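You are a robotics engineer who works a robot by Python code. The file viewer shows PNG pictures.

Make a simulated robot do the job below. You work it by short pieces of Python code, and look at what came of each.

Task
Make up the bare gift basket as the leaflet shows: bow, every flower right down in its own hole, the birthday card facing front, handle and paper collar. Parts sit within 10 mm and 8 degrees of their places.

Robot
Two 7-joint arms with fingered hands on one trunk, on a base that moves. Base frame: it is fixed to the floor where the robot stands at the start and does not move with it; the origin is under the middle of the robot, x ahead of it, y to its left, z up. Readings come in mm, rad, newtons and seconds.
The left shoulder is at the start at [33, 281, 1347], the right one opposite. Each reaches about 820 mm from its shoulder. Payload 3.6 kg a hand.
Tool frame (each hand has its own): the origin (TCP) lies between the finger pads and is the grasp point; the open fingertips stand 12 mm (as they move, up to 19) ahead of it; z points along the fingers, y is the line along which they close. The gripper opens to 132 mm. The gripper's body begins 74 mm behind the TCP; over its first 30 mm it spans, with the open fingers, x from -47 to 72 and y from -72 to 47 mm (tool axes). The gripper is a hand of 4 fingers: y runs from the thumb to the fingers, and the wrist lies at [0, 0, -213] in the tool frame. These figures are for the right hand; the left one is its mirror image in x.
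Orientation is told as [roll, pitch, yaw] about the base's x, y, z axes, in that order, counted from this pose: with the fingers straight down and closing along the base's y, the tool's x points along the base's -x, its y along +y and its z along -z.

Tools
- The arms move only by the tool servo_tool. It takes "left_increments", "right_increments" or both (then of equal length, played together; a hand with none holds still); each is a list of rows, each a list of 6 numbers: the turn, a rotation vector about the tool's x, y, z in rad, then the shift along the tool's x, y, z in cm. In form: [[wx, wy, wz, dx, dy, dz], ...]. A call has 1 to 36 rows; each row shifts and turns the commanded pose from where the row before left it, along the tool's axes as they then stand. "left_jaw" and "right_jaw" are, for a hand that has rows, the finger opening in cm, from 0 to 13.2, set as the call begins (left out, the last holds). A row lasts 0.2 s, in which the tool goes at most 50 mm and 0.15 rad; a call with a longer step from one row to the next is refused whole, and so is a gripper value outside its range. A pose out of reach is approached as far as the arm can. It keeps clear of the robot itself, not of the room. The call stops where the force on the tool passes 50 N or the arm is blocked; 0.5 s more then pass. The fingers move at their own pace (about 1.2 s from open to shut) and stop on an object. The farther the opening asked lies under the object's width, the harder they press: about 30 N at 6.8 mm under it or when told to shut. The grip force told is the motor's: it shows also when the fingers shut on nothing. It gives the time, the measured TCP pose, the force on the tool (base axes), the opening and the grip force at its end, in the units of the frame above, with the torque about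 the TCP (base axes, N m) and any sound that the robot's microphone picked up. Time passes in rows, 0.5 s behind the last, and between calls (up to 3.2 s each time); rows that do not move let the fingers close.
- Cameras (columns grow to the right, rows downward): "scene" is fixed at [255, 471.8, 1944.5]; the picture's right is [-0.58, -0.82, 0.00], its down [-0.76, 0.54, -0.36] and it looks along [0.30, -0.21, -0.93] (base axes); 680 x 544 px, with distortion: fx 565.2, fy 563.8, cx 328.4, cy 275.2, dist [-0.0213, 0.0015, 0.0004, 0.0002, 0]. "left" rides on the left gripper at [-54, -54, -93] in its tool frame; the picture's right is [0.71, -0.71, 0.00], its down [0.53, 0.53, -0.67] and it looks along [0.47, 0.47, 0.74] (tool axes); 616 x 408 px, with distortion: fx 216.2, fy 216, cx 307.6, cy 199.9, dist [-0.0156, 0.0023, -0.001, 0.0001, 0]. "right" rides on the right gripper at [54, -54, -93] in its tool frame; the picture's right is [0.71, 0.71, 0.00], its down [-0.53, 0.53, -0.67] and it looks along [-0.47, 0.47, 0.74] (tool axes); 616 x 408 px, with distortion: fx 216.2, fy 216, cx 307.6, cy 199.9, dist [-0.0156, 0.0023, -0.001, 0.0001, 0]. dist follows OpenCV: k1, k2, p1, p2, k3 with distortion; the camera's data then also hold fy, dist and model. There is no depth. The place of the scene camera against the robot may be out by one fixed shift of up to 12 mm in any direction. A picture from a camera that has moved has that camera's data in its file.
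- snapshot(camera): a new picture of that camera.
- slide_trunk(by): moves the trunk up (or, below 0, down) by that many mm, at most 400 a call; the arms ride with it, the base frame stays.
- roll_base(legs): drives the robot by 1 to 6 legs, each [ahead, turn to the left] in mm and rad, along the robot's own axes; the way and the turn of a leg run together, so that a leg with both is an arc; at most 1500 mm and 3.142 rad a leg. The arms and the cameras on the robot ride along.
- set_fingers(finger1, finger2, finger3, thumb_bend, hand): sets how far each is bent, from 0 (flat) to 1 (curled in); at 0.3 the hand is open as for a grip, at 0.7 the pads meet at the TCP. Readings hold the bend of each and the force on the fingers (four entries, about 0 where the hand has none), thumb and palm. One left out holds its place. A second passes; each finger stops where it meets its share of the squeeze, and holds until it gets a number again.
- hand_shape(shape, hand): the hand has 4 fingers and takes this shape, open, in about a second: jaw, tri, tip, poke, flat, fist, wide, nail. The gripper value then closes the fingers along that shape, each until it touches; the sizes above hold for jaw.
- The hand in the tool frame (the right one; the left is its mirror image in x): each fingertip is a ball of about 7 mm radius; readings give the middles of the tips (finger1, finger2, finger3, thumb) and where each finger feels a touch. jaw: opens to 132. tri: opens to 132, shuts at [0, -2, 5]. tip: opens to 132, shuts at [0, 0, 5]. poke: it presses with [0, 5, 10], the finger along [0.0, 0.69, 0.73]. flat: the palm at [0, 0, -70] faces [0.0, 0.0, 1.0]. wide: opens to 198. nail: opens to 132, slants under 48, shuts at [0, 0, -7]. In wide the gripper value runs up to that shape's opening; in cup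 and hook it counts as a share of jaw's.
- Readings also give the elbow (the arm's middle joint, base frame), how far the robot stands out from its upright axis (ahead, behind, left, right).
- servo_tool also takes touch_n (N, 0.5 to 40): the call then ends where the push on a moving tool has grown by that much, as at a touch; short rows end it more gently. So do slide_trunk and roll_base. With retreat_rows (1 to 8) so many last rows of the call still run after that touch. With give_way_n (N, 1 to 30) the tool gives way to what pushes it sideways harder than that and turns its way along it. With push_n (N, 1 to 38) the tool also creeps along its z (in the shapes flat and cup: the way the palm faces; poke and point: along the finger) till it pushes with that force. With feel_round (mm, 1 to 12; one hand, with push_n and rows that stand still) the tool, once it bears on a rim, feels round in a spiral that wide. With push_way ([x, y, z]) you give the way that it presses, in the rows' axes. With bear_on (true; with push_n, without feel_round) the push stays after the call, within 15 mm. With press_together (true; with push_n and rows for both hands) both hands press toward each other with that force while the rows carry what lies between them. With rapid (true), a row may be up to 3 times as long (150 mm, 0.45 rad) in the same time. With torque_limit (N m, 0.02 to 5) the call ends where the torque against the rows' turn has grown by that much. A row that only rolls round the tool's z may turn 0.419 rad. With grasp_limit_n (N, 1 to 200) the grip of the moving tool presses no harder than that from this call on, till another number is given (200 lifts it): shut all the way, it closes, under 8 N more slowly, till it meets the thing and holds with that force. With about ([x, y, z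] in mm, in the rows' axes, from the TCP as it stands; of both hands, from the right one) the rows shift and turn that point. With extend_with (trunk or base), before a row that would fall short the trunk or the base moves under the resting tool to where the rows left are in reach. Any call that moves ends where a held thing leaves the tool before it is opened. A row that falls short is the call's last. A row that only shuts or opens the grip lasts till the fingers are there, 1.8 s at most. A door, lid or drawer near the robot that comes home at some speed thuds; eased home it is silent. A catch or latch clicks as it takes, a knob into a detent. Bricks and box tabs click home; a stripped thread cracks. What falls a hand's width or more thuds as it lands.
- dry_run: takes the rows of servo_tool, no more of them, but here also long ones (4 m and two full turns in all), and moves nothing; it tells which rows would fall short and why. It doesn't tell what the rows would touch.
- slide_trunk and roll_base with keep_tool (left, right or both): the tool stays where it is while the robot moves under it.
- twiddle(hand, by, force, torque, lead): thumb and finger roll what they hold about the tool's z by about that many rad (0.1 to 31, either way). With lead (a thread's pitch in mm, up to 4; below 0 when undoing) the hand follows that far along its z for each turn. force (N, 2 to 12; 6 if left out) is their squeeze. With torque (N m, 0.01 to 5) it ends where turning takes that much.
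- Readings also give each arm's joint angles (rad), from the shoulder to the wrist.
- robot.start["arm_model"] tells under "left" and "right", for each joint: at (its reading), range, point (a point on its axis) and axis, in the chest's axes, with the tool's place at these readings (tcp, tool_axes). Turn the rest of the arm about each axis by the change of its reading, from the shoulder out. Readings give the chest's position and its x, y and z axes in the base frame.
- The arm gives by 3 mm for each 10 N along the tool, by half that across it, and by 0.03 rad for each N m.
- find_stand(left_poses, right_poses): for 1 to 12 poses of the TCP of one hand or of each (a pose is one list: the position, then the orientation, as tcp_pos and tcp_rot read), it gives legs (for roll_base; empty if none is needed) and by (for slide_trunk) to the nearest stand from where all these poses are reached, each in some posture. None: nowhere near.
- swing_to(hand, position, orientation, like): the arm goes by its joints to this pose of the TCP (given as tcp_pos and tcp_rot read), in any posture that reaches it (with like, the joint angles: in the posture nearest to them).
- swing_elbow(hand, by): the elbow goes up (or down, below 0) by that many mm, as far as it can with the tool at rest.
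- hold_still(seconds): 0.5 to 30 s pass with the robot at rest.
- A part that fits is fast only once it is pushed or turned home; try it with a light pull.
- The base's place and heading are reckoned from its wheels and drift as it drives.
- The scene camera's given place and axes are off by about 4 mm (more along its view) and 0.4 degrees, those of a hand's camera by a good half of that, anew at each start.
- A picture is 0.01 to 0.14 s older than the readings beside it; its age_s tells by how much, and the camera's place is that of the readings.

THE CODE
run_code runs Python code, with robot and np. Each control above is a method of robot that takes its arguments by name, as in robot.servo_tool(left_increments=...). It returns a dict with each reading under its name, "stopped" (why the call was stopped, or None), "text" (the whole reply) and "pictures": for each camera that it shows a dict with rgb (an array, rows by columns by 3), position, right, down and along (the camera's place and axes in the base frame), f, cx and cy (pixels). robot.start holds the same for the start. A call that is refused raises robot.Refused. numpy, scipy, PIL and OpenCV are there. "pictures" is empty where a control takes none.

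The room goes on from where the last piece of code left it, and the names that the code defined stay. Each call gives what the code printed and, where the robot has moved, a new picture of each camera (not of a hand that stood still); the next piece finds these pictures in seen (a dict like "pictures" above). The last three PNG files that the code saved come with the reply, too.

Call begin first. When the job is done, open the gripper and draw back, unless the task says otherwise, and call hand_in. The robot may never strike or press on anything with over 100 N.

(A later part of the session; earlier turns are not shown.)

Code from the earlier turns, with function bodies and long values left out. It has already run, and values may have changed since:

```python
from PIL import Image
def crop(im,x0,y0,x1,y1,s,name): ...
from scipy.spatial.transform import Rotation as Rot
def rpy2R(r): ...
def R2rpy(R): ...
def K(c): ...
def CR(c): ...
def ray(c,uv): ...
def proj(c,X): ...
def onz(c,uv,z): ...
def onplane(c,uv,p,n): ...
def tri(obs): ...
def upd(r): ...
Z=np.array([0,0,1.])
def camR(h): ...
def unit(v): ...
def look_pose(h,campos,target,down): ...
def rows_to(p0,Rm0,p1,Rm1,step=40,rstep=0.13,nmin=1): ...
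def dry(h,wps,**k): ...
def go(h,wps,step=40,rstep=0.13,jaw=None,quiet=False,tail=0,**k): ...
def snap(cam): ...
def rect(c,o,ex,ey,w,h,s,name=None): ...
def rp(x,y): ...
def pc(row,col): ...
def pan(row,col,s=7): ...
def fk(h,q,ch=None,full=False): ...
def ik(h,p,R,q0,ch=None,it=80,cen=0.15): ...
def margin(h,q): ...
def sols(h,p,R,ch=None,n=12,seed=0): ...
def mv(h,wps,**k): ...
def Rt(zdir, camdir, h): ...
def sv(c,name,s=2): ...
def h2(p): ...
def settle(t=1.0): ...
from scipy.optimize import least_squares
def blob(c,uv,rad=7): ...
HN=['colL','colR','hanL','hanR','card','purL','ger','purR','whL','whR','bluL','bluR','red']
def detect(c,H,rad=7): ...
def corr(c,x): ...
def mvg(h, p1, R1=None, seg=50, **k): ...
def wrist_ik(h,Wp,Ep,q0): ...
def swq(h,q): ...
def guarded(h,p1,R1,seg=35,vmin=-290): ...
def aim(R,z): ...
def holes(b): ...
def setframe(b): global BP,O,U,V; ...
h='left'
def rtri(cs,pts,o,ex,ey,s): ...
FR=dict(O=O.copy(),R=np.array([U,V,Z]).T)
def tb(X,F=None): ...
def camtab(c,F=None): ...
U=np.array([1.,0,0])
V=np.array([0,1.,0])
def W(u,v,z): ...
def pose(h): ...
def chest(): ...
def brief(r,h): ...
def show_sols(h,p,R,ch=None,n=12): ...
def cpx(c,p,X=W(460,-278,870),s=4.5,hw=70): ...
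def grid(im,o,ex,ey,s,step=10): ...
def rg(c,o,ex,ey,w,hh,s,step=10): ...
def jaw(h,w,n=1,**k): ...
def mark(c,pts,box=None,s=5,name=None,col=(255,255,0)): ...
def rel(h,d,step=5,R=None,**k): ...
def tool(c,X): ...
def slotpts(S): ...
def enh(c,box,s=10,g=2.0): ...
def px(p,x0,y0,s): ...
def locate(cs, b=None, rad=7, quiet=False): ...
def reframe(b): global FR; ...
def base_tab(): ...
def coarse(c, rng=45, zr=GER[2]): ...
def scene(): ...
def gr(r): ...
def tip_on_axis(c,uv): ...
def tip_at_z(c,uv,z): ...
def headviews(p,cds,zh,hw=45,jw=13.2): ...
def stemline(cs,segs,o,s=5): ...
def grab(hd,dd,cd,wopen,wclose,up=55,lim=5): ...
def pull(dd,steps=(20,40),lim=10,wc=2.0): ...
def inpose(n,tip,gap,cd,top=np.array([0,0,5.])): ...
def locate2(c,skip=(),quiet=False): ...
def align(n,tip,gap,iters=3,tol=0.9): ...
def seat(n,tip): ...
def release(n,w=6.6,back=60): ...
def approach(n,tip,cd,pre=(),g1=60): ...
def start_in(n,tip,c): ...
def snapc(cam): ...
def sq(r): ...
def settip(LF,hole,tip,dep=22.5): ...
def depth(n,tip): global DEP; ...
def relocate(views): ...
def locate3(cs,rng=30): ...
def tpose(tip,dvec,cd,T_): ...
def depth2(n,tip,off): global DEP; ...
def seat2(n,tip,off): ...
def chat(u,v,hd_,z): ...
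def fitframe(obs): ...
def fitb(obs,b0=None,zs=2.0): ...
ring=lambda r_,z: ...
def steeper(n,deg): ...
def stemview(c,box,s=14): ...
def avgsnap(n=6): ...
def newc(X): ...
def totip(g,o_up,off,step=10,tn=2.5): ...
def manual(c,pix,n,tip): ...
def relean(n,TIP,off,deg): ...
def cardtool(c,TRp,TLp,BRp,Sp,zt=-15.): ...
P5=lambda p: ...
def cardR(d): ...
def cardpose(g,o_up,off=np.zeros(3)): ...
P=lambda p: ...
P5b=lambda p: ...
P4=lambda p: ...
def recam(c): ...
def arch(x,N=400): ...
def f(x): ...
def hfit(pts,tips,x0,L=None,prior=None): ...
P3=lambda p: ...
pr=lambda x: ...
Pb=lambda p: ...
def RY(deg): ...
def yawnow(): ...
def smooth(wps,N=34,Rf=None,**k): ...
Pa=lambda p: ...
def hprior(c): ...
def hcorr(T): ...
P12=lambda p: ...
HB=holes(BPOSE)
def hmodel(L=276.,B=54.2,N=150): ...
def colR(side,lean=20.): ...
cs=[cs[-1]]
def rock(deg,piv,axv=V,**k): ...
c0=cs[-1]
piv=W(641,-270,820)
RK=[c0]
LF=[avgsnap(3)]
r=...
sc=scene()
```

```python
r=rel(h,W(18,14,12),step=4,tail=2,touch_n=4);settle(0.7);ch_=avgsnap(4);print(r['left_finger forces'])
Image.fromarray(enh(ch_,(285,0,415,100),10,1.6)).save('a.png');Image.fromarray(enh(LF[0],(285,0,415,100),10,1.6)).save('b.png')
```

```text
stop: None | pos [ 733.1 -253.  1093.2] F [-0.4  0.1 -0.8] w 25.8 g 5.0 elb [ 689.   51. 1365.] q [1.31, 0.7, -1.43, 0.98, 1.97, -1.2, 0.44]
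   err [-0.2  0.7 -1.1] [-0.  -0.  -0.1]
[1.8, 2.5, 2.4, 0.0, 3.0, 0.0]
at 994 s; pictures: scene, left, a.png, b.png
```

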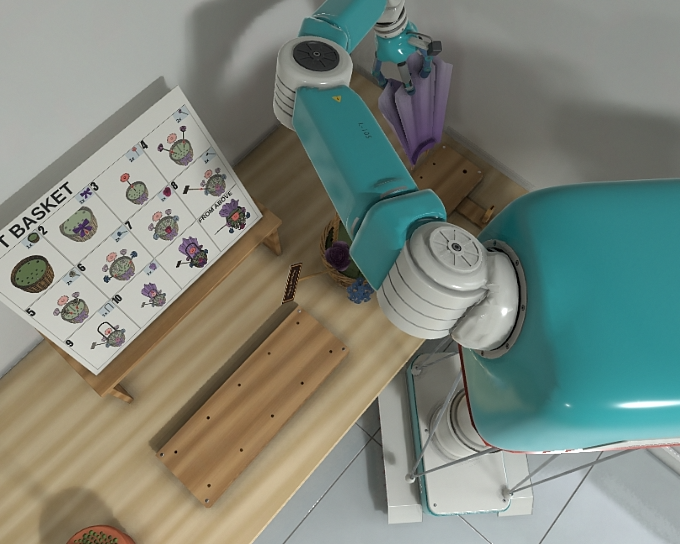

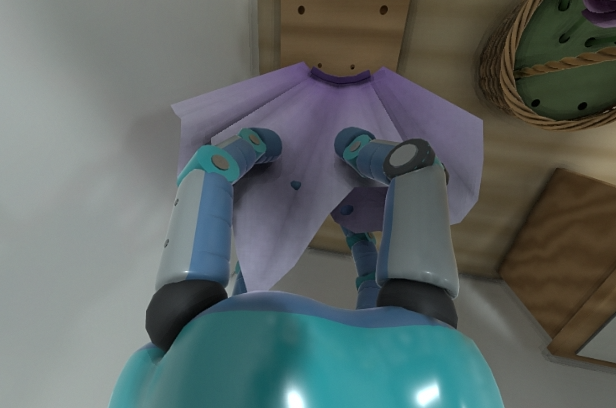

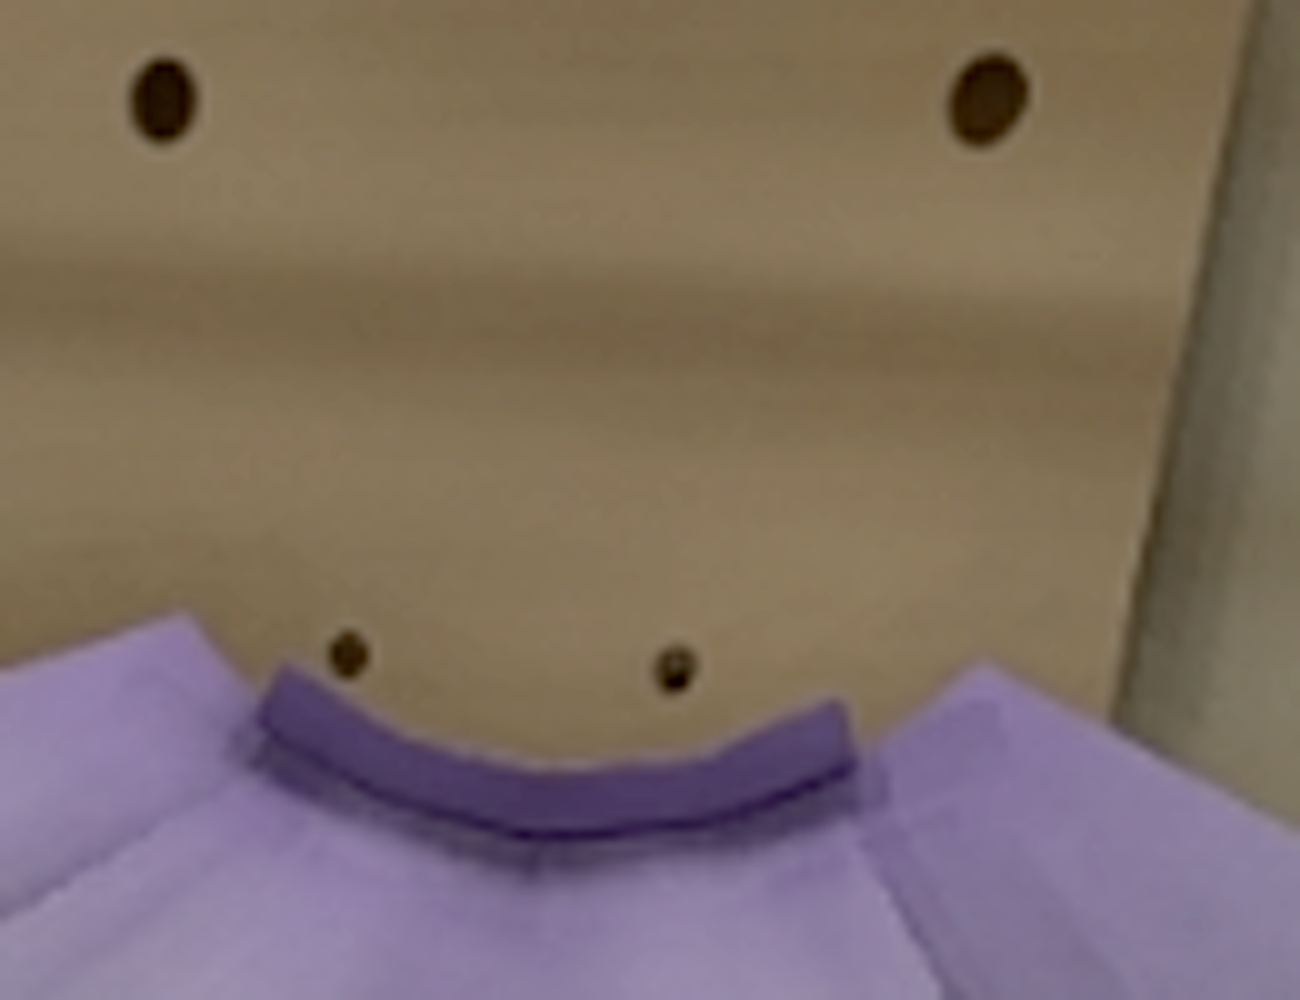

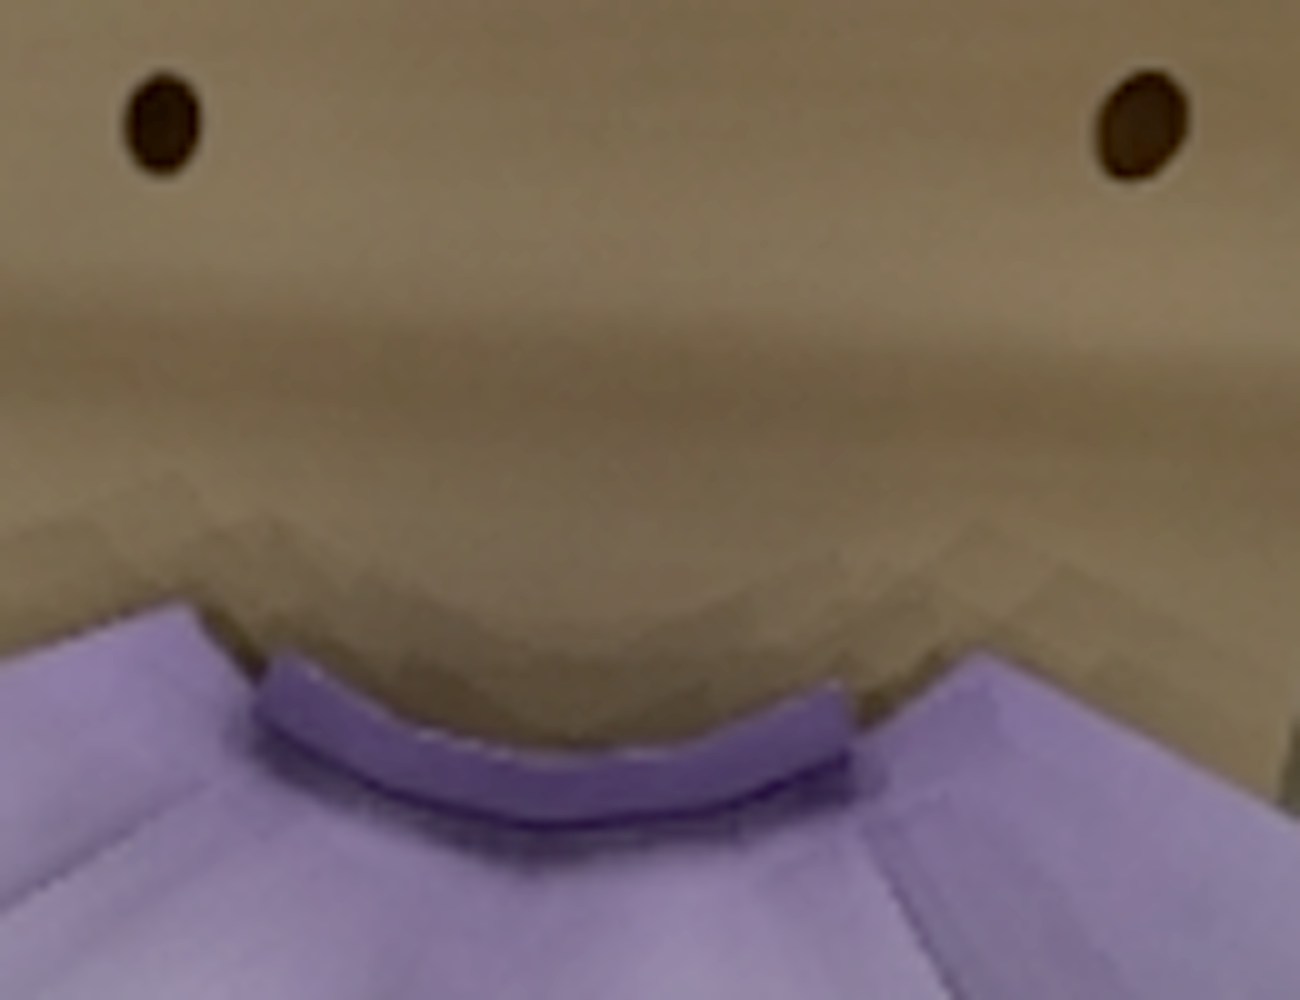

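```python
P10=lambda p: px(p,285,0,10)
a_=[onz(ch_,P10(p),832.5) for p in ((988,100),(164,101),(675,669),(348,655))];b_=[onz(LF[0],P10(p),832.5) for p in ((1141,126),(163,124))]
print(a_,b_,np.linalg.norm(a_[0]-a_[1]),np.linalg.norm(b_[0]-b_[1]),np.linalg.norm(a_[2]-a_[3]))
dlt=(b_[0]+b_[1]-a_[0]-a_[1])/2
PEG0=np.array([tool(LF[0],a_[i]+dlt-Z*29.5) for i in (2,3)]);UP0=Z@LF[0]['tR']
fp0=[(185,598),(286,649),(838,681),(984,648),(535,826)];fz=[842,850,850,842,850]
FT0=np.array([tool(LF[0],onz(LF[0],P10(p),z)) for p,z in zip(fp0,fz)]);print(PEG0,FT0)
GP=np.array([0,-6,6.])
def ctrack(c,fp):
    f=lambda x: np.r_[np.concatenate([proj(c,c['tp']+c['tR']@(Rot.from_rotvec(x).apply(X-GP)+GP))[0]-p for X,p in zip(FT0,fp) if p is not None]),x*10]
    s=least_squares(f,np.zeros(3));Q=Rot.from_rotvec(s.x);pg=Q.apply(PEG0-GP)+GP;up=Q.apply(UP0)
    T=c['tp']+pg@c['tR'].T;print('collar turn',np.degrees(s.x),'res %.1f'%np.abs(s.fun).max(),'tips',T[0],T[1],'up',(c['tR']@up).round(3).tolist());return pg,up,T
PEG,UP,T=ctrack(ch_,[P10(p) for p in [(186,611),(286,663),(838,699),(986,661),(535,838)]])
sc=scene();Image.fromarray(mark(sc,np.vstack([T,T+Z*30,a_]),(390,120,480,190),10)).save('a.png')
```

```text
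[array([ 576.4, -215.3,  832.5]), array([ 577. , -325.7,  832.5]), array([ 641.9, -246.3,  832.5]), array([ 642. , -294.4,  832.5])] [array([ 576.7, -215.3,  832.5]), array([ 577.3, -325.7,  832.5])] 110.43278046654179 110.386037006494 48.09379553481664
[[ 49.2 -52.1 236. ]
 [ 16.  -18.8 246. ]] [[-24.2 -16.5 219. ]
 [-13.2 -22.7 206.8]
 [ 32.  -66.9 193.2]
 [ 42.8 -81.1 198.7]
 [ 19.7 -32.3 195.4]]
collar turn [-0.2  0.3  0.1] res 0.4 tips [ 662.5 -232.1  858.9] [ 662.5 -280.2  858.9] up [-0.009, 0.001, 1.0]
at 994 s; pictures: a.png
```

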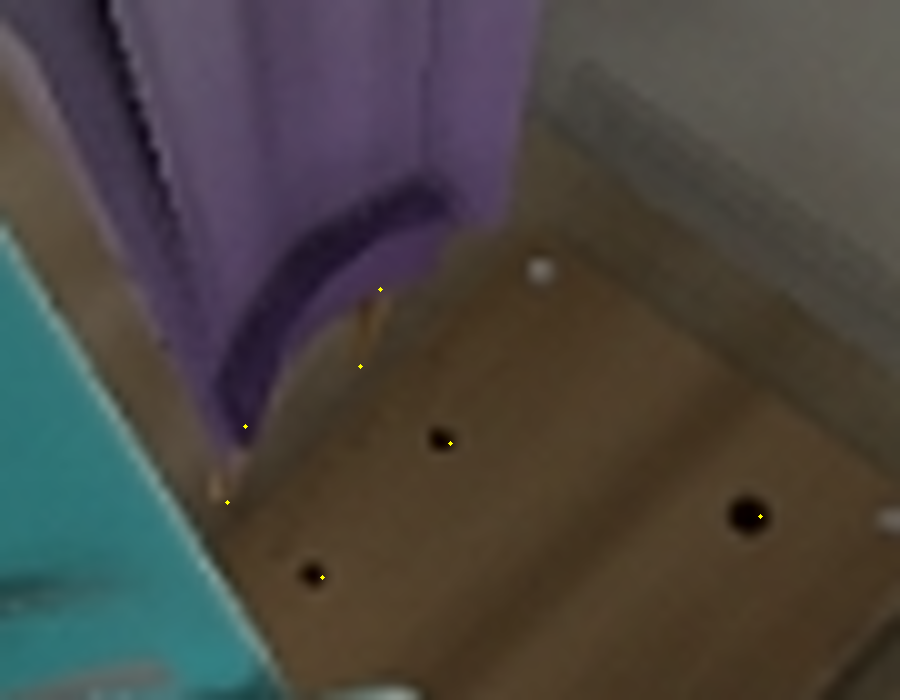

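```python
zs=828.
a_=[onz(ch_,P10(p),zs) for p in ((988,100),(164,101),(675,669),(348,655))];b_=[onz(LF[0],P10(p),zs) for p in ((1141,126),(163,124))]
dlt=(b_[0]+b_[1]-a_[0]-a_[1])/2
PEG0=np.array([tool(LF[0],a_[i]+dlt-Z*27) for i in (2,3)]);fz=[839,847,847,839,847]
FT0=np.array([tool(LF[0],onz(LF[0],P10(p),z)) for p,z in zip(fp0,fz)])
PEG,UP,T=ctrack(ch_,[P10(p) for p in [(186,611),(286,663),(838,699),(986,661),(535,838)]])
def colpose(mid,yaw=0.,tilt=0.):
    e=unit(PEG[0]-PEG[1]);u_=unit(UP-e*(e@UP));Q=Rot.from_euler('yz',[tilt,yaw],degrees=True).as_matrix()
    R=Q@np.array([V,Z,np.cross(V,Z)]).T@np.array([e,u_,np.cross(e,u_)]);return np.array(mid,float)-R@PEG.mean(0),R
MH=(HB[0]+HB[1])/2;print(MH)
w=[colpose(W(675,-235,915)),colpose(W(700,-120,918)),colpose(W(698,-2,918))]
t=dry(h,w+[colpose(MH+Z*40),colpose(MH-Z*32)])['text'];print(t)
if 'every row' in t:
    r=mv(h,w,step=10,tail=3);gr(r);settle(0.7);c=avgsnap(4)
    Image.fromarray(enh(c,(275,0,405,100),10,1.6)).save('a.png')
```

```text
collar turn [-0.2  0.3  0.1] res 0.4 tips [ 662.  -232.1  856.9] [ 662.  -280.8  856.9] up [-0.009, 0.001, 1.0]
[676.8  -0.6 871.9]
every row is in reach
left fingertips at the last pose, as now bent (base frame): [[718.0, 125.0, 1079.0], [740.0, 143.0, 1072.0], [751.0, 178.0, 1057.0], [707.0, 164.0, 1073.0]]
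stop: None | pos [ 774.6    1.2 1155.3] F [ 0.4  0.1 -0.4] w 25.7 g 4.7 elb [ 696.  285. 1438.] q [1.16, 1.49, -1.38, 1.64, 2.07, -1.22, 0.28]
   err [3.1 0.1 0.7] [-0.1  0.2 -0. ]
 w 25.7 tips [[-26.4, -1.0, 9.2], [0.0, 8.4, 4.8], [39.0, -0.3, 6.8], [0.1, -30.3, 7.0]] 
 F [1.8, 2.5, 2.4, 0.1, 2.9, 0.0] touch [[-24.1, 4.3, 8.1], [-2.8, 4.8, 4.0], [35.1, -2.3, 7.2], [5.1, -29.5, 4.7]]
at 1002 s; pictures: scene, left, a.png
```

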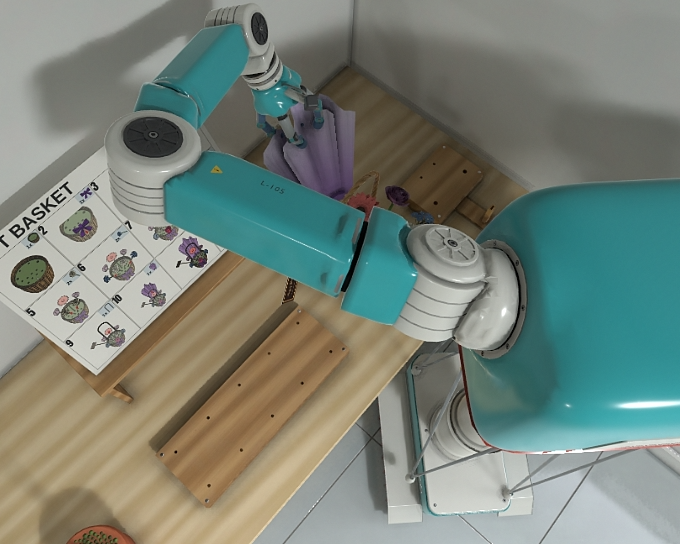

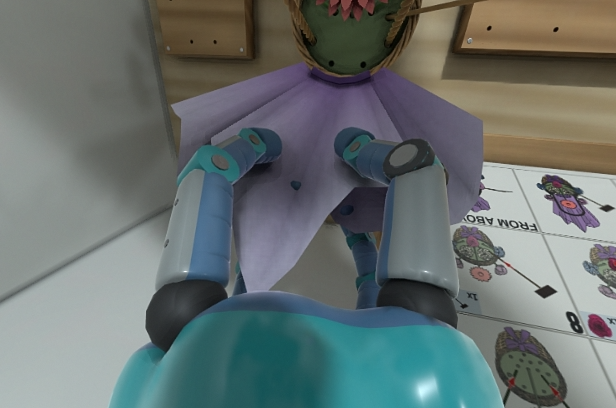

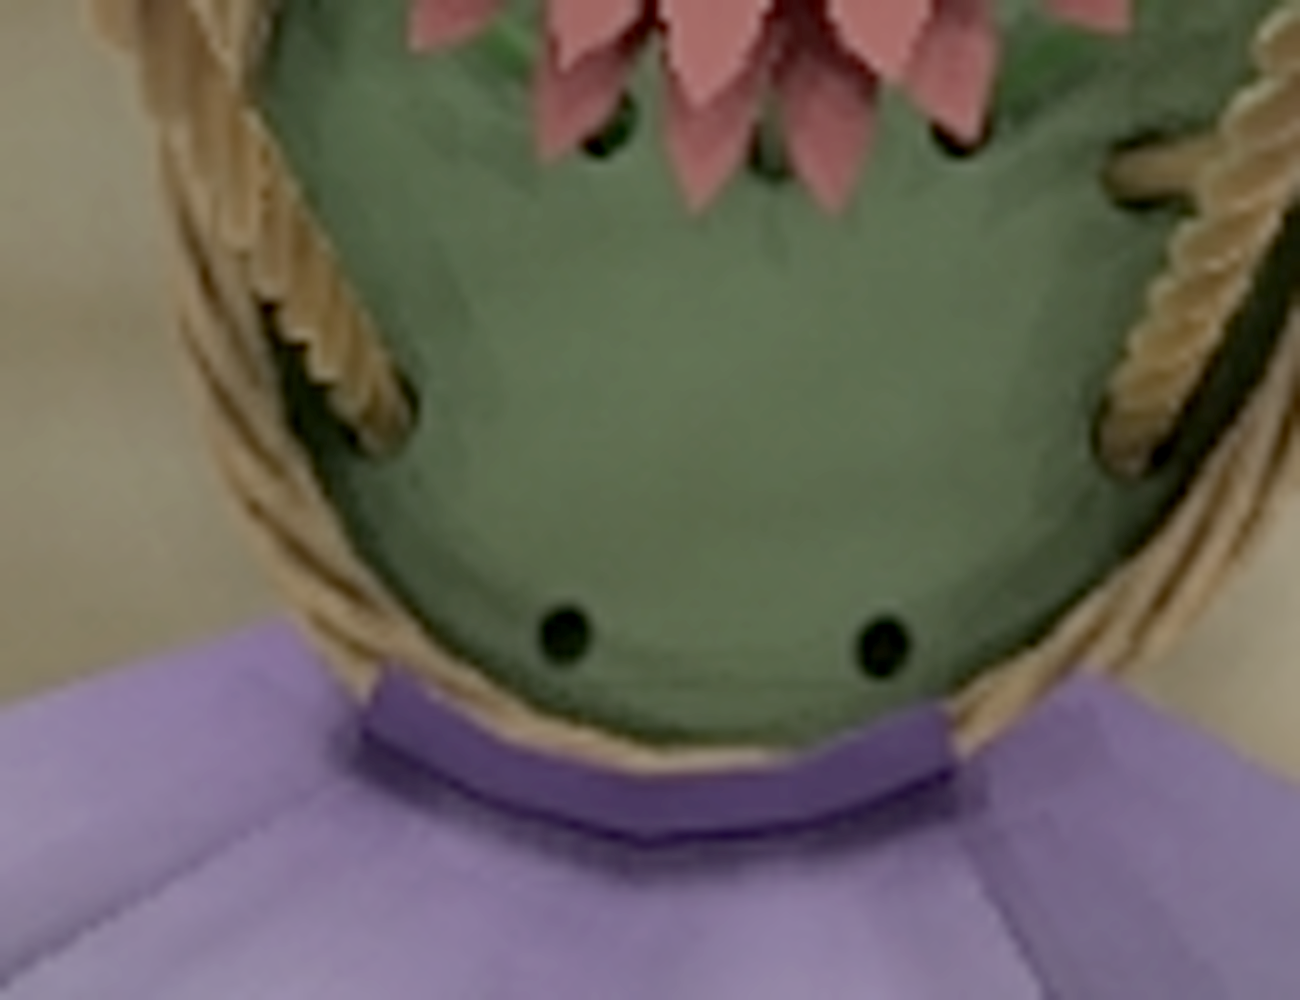

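```python
Pc=lambda p: px(p,275,0,10)
BPOSE=fitb([(c,k,Pc(p)) for k,p in dict(colR=(565,634),colL=(883,647),hanR=(380,417),hanL=(1133,435)).items()],zs=3.0);HB=holes(BPOSE);MH=(HB[0]+HB[1])/2;print(MH)
PEG,UP,T=ctrack(c,[Pc(p) for p in [(286,616),(388,666),(942,701),(1088,668),(640,843)]])
yb=np.degrees(BPOSE[3]);assert abs(yb)<2.5
r=mv(h,[colpose(MH+W(1,0,38),yb)],step=4,touch_n=2.2)
r=mv(h,[colpose(MH+Z*12,yb)],step=3,touch_n=2.2,tail=2);settle(0.7);c=avgsnap(5)
T=c['tp']+PEG@c['tR'].T
Image.fromarray(mark(c,np.vstack([HB,T]),(275,0,405,100),10)).save('a.png');Image.fromarray(enh(c,(275,0,405,100),10,1.6)).save('b.png')
```

```text
basket [ 7.1 15.5 -3.2] yaw 0.16 res 1.1 0.5
[672.5  -1.8 869.3]
collar turn [-0.3  0.5  0.1] res 0.4 tips [699.9  22.3 918.8] [699.9 -26.3 918.8] up [0.001, -0.0, 1.0]
stop: None | pos [ 746.3    0.  1142.9] F [ 0.6  0.1 -0.8] w 25.7 g 4.5 elb [ 694.  294. 1438.] q [1.14, 1.52, -1.41, 1.76, 2.04, -1.14, 0.34]
   err [-0.7 -1.6 -1.1] [-0.   0.  -0.2]
stop: None | pos [ 746.3    1.3 1118.3] F [-0.1 -0.8 -0.2] w 25.7 g 5.1 elb [ 694.  286. 1428.] q [1.1, 1.49, -1.42, 1.74, 2.02, -1.09, 0.33]
   err [ 0.3 -0.2  0.3] [-0.   0.  -0.2]
at 1007 s; pictures: scene, left, a.png, b.png
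```

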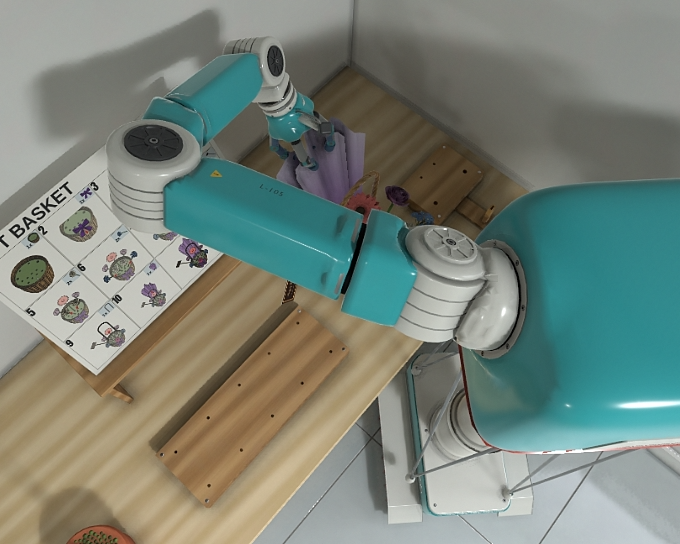

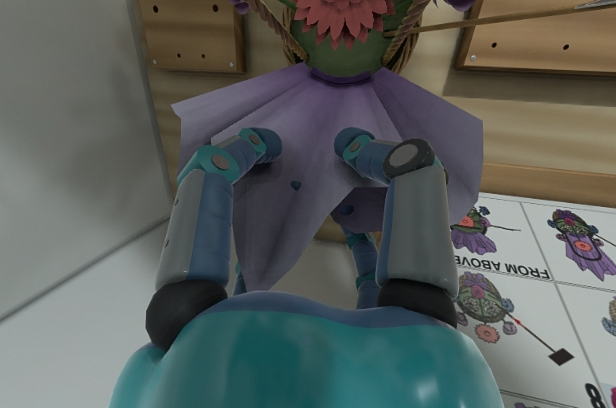

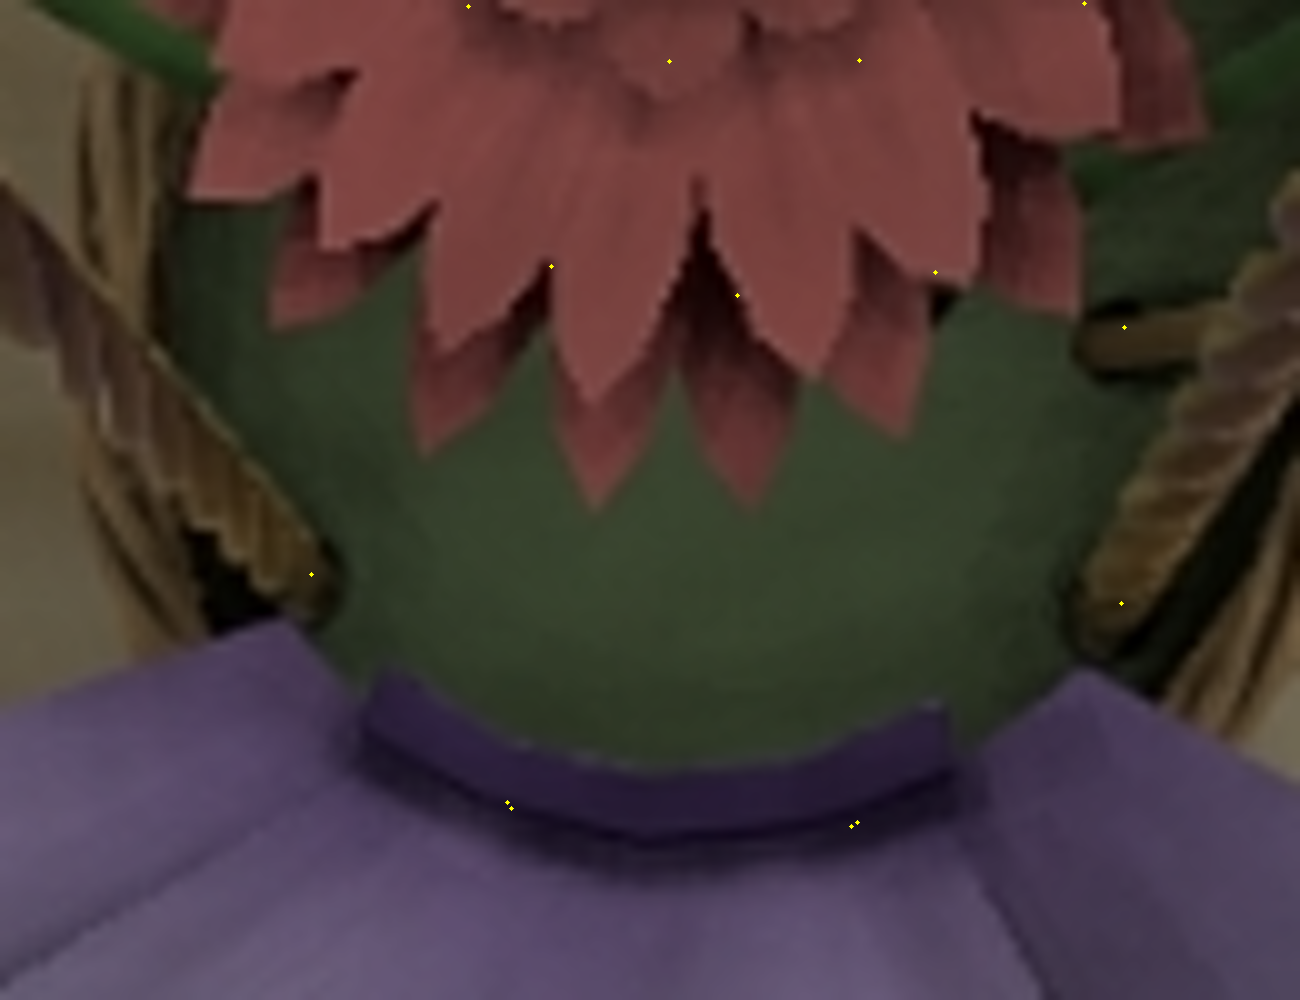

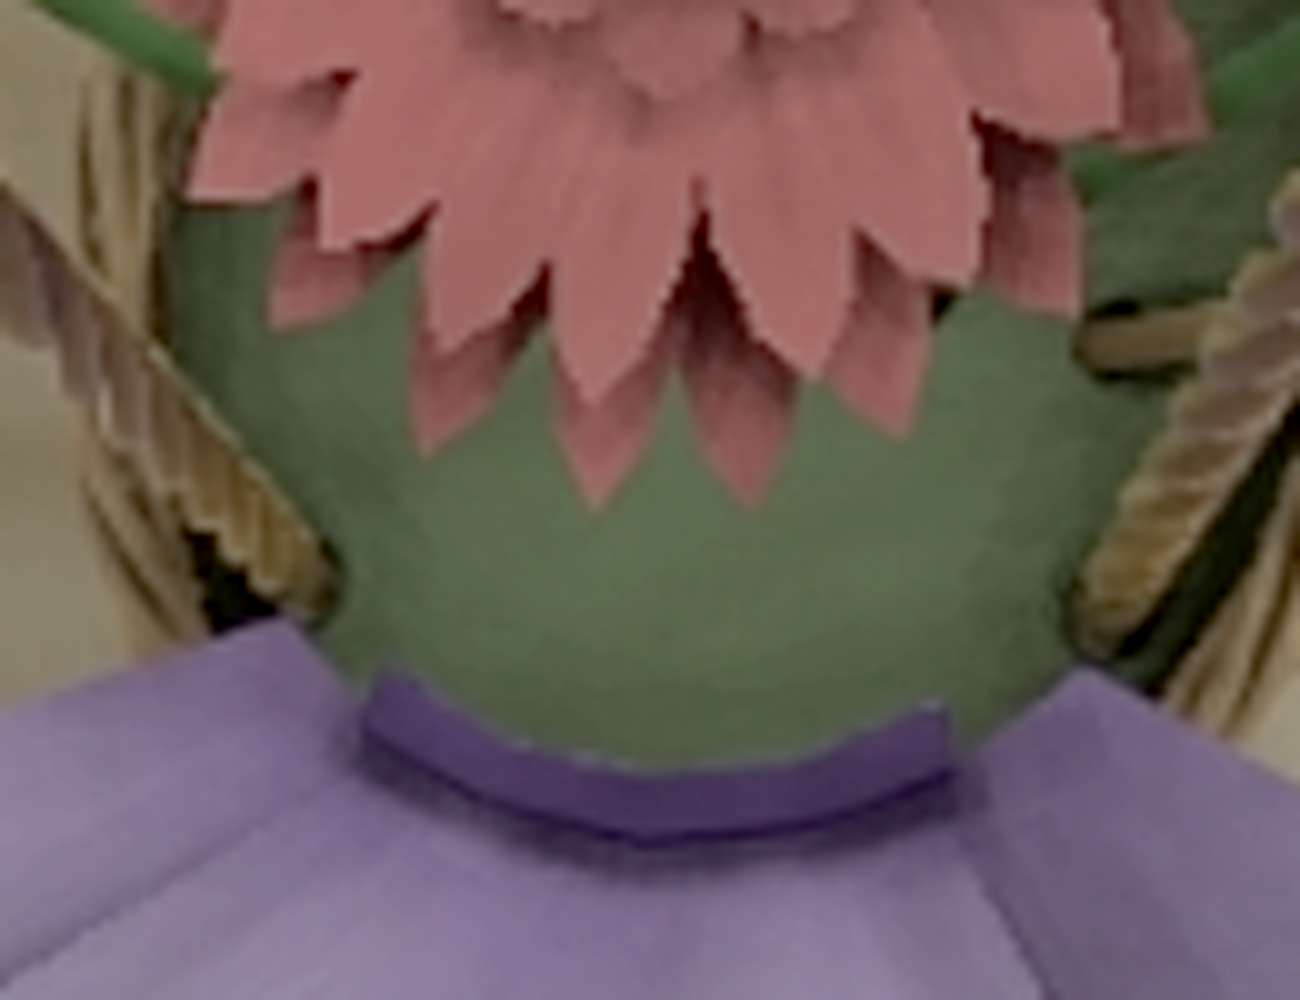

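```python
f=lambda x: np.concatenate([(proj(c,HB[HN.index(k)]+x)[0]-Pc(p))/0.4 for k,p in dict(hanR=(298,585),hanL=(1108,616),card=(1112,340)).items()]+[[x[2]/1.0]])
s=least_squares(f,np.zeros(3));off=s.x;print(off,s.fun)
PEG,UP,T=ctrack(c,[Pc(p) for p in [(286,616),(388,666),(943,702),(1088,668),(640,843)]])
e=MH+off-T.mean(0);print(e);assert np.linalg.norm(e[:2])<5
r=rel(h,e*[1,1,0]+Z*(e[2]+7),step=2,touch_n=2.2,tail=2);settle(0.5);c=avgsnap(5)
T=c['tp']+PEG@c['tR'].T
Image.fromarray(mark(c,np.vstack([HB+off,T]),(275,0,405,100),10)).save('a.png');Image.fromarray(enh(c,(275,0,405,100),10,1.9)).save('b.png')
```

```text
[ 1.5 -1.5  0.3] [ 0.6  0.1 -0.  -0.1 -0.4 -0.   0.3]
collar turn [-0.3  0.5  0.2] res 0.5 tips [672.9  23.4 881.6] [672.8 -25.3 881.6] up [-0.0, -0.002, 1.0]
[  1.2  -2.3 -12. ]
stop: None | pos [ 747.2    0.7 1112.9] F [ 0.2  0.1 -0.7] w 25.7 g 4.8 elb [ 698.  286. 1423.] q [1.09, 1.48, -1.42, 1.73, 2.02, -1.09, 0.32]
   err [-0.2  1.8 -0.7] [0. 0. 0.]
at 1009 s; pictures: scene, left, a.png, b.png
```

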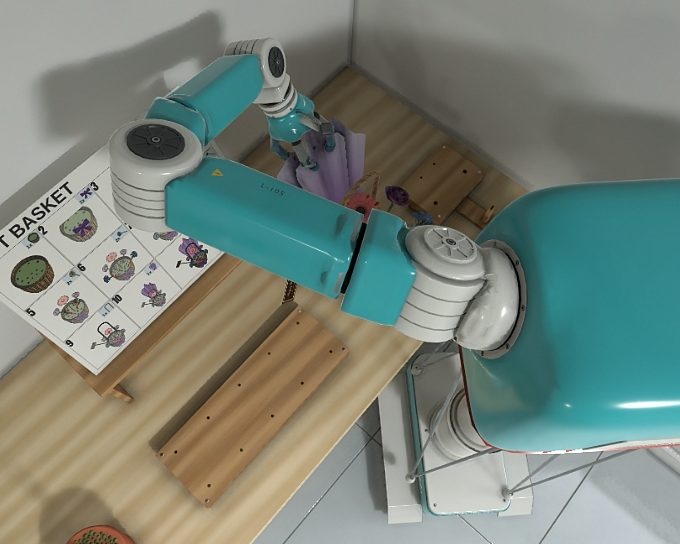

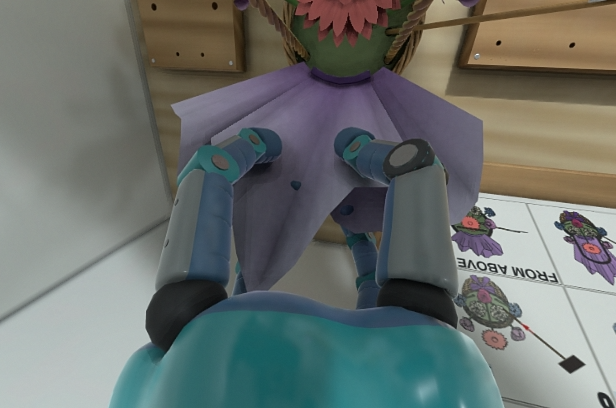

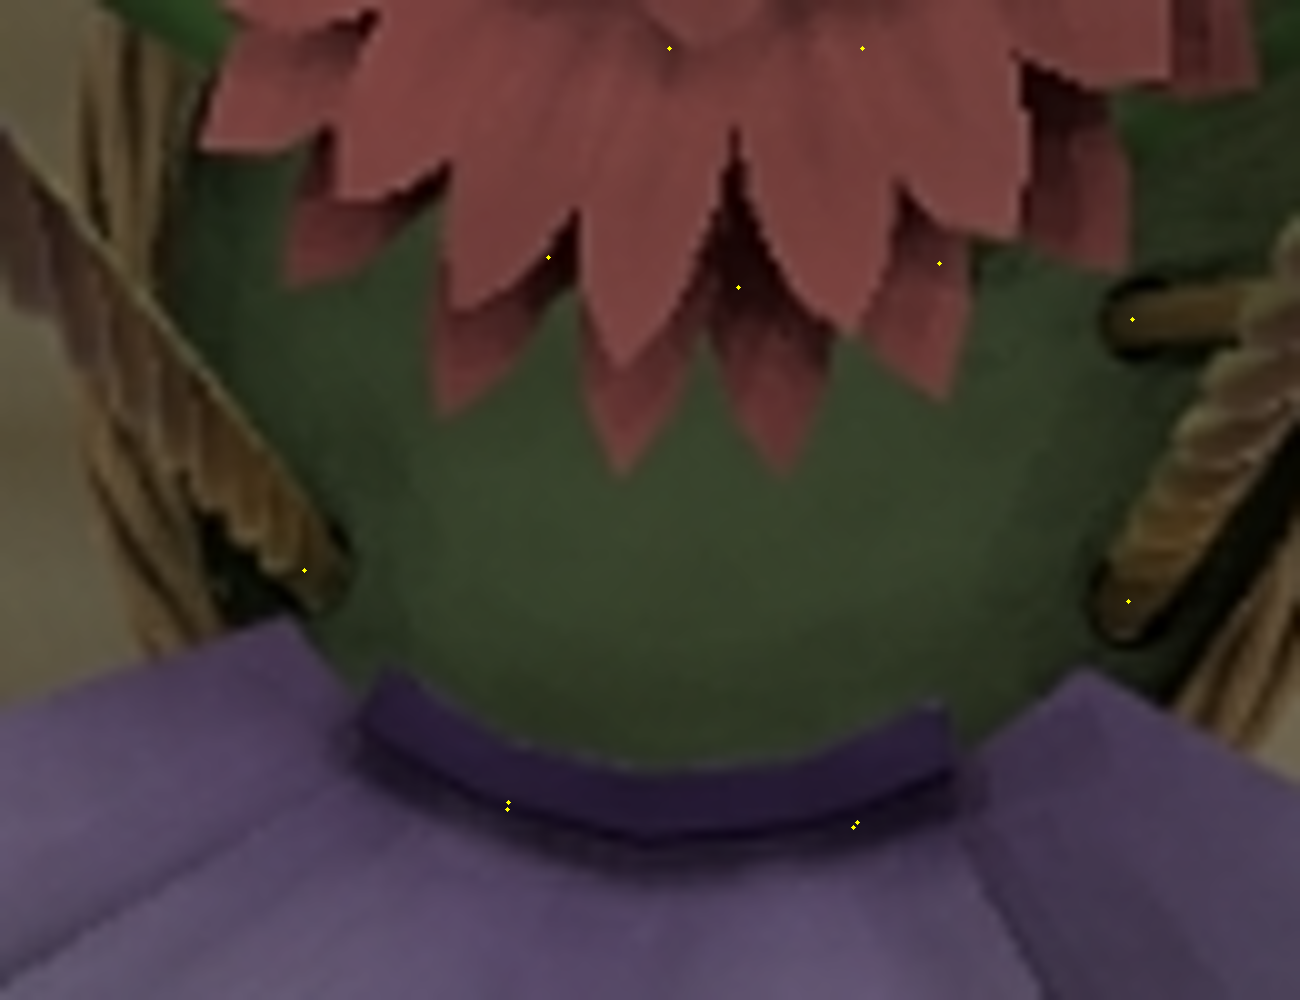

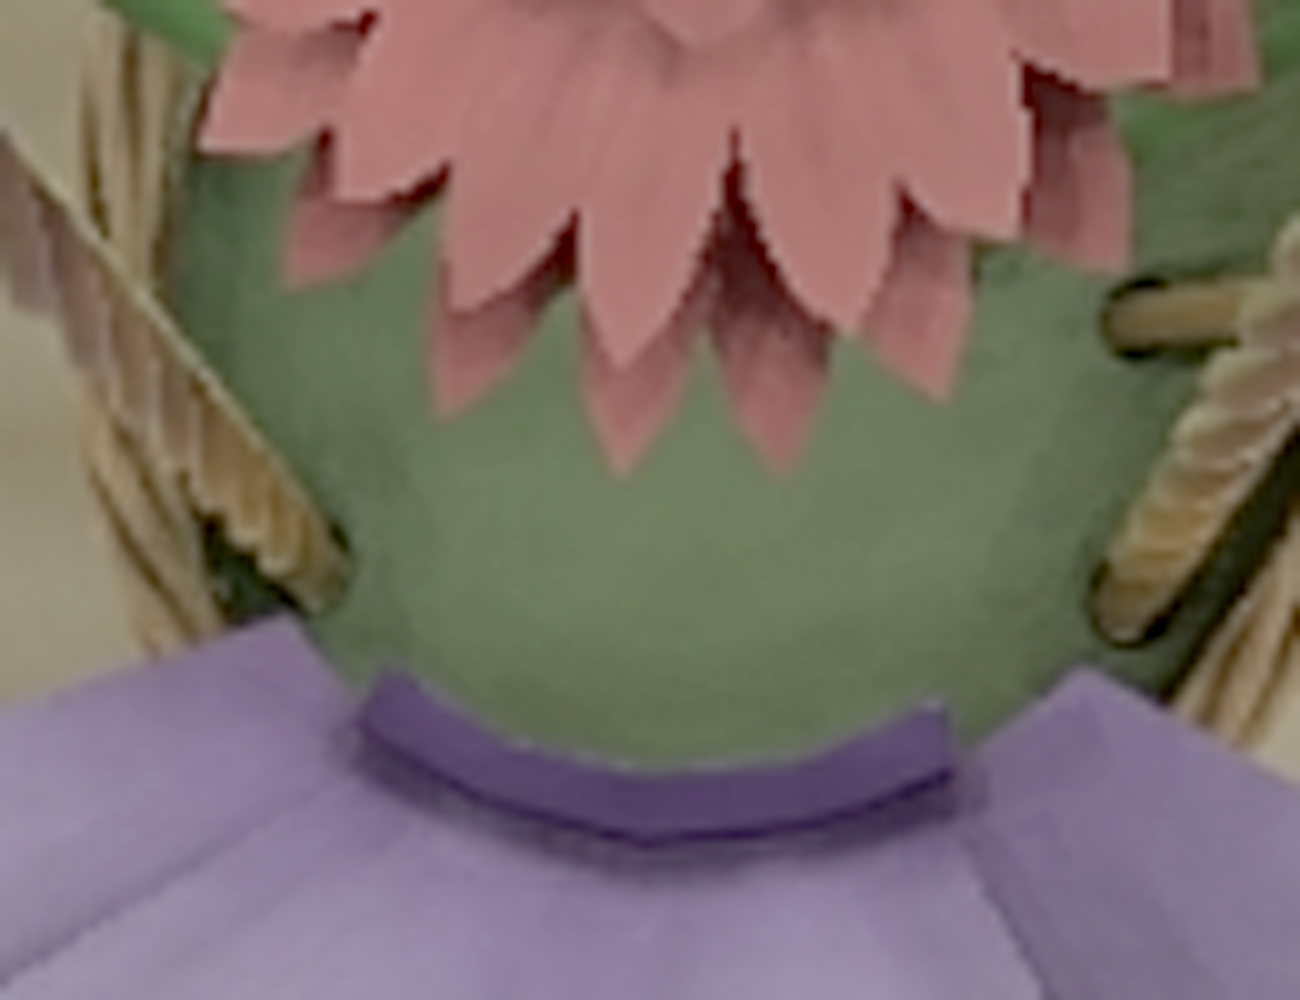

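```python
r=rel(h,-Z*20,step=1.5,touch_n=1.8,tail=2);gr(r);c=avgsnap(4)
T=c['tp']+PEG@c['tR'].T;print(T-HB[:2]-off)
Image.fromarray(enh(c,(275,0,405,100),10,1.9)).save('b.png')
```

```text
stop: None | pos [ 746.5    0.7 1093.7] F [ 1.   0.4 -1.1] w 25.7 g 4.6 elb [ 701.  280. 1419.] q [1.09, 1.45, -1.46, 1.7, 2.02, -1.04, 0.3]
   err [-0.7  0.   0.6] [0.2 0.  0.1]
 w 25.7 tips [[-26.4, -1.0, 9.2], [0.0, 8.4, 4.8], [39.0, -0.3, 6.8], [0.1, -30.3, 7.0]] 
 F [1.9, 2.5, 2.4, 0.0, 3.0, 0.0] touch [[-24.0, 4.0, 9.0], [-2.7, 4.5, 4.1], [34.9, -2.2, 7.4], [5.7, -29.2, 4.5]]
[[  0.1   3.3 -12.7]
 [ -0.1   3.6 -12.8]]
at 1012 s; pictures: scene, left, b.png
```

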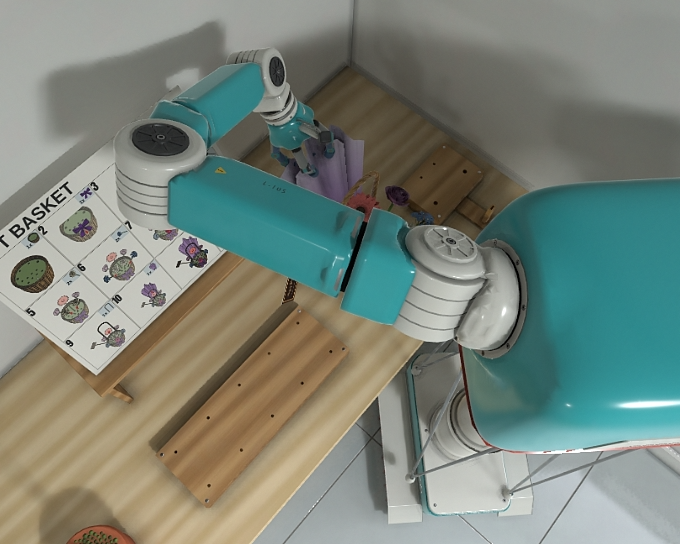

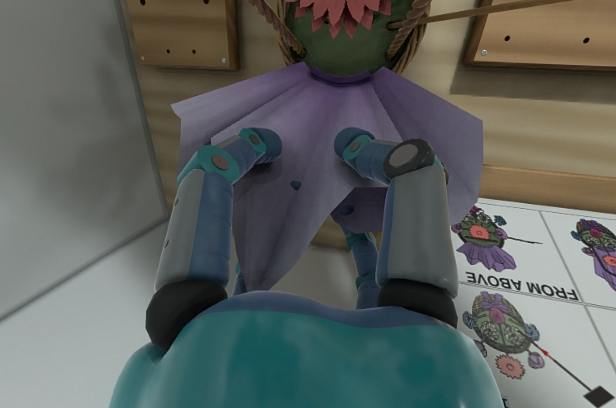

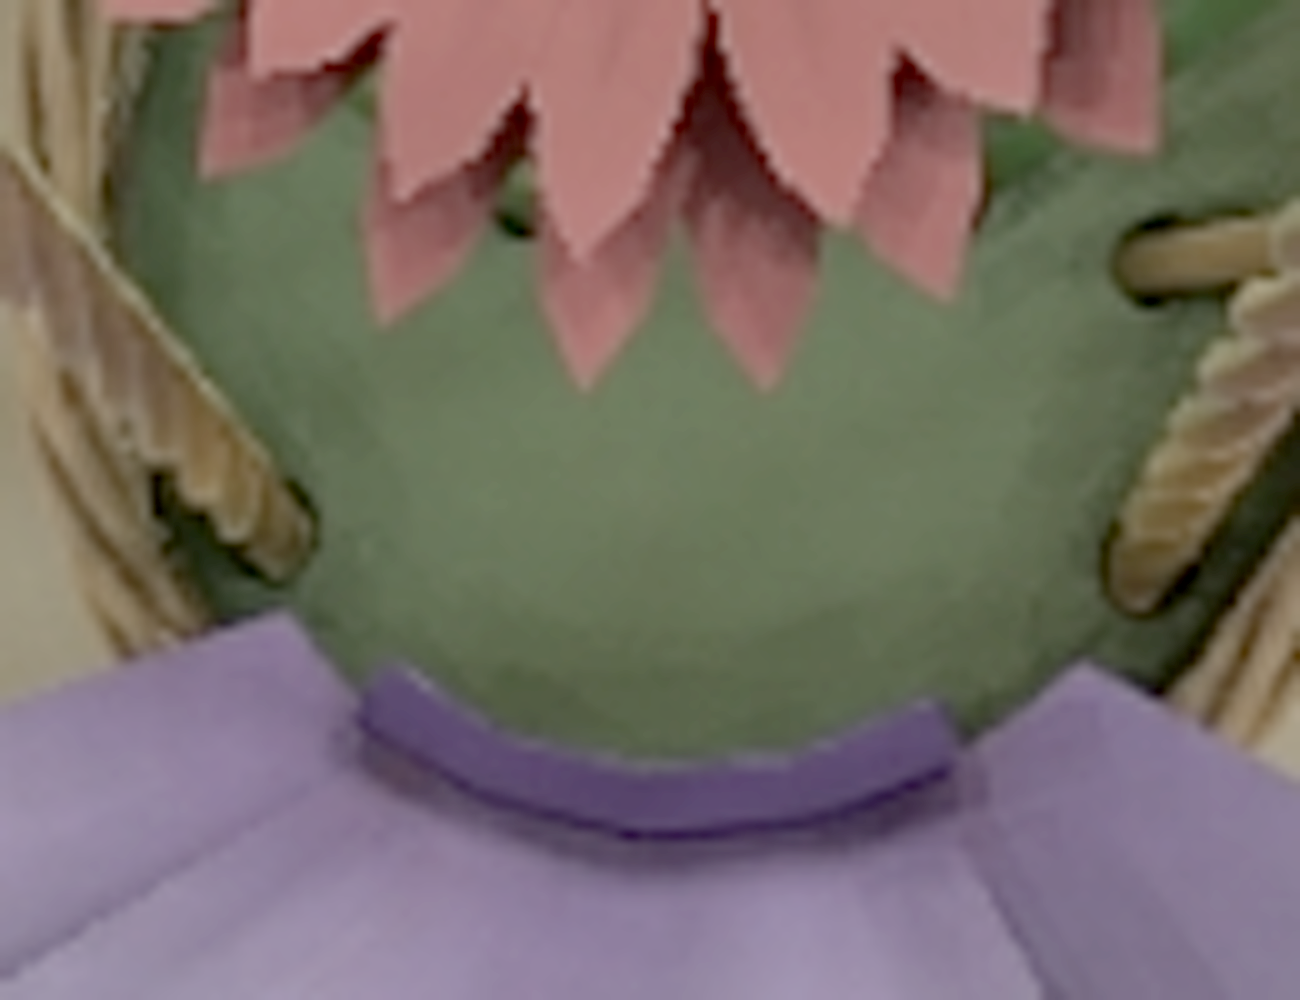

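```python
r=rel(h,-Z*22-U*0.5,step=1.5,touch_n=2.0,tail=2);gr(r);c=avgsnap(4)
T=c['tp']+PEG@c['tR'].T;print(T-HB[:2]-off)
Image.fromarray(enh(c,(275,0,405,100),10,1.9)).save('b.png')
```

```text
stop: stopped in row 14 (left hand): the force on the tool changed by as much as was asked; the commanded pose now lies on the row's line, as far along as the tool got | pos [ 746.7    0.7 1075.3] F [0.2 1.2 2. ] w 25.6 g 4.9 elb [ 700.  276. 1407.] q [1.05, 1.43, -1.47, 1.68, 2.0, -1.01, 0.29]
   err [0.7 0.1 3.6] [-0.1 -0.  -0.2]
 w 25.6 tips [[-26.4, -1.0, 9.2], [0.0, 8.4, 4.8], [39.0, -0.3, 6.8], [0.1, -30.3, 7.0]] 
 F [1.9, 2.6, 2.4, 0.0, 3.0, 0.1] touch [[-24.5, 4.4, 9.0], [-2.6, 4.7, 4.4], [35.3, -2.8, 6.9], [4.8, -29.2, 5.9]]
[[ -0.    2.4 -31.8]
 [ -0.2   2.7 -31.9]]
at 1016 s; pictures: scene, left, b.png
```

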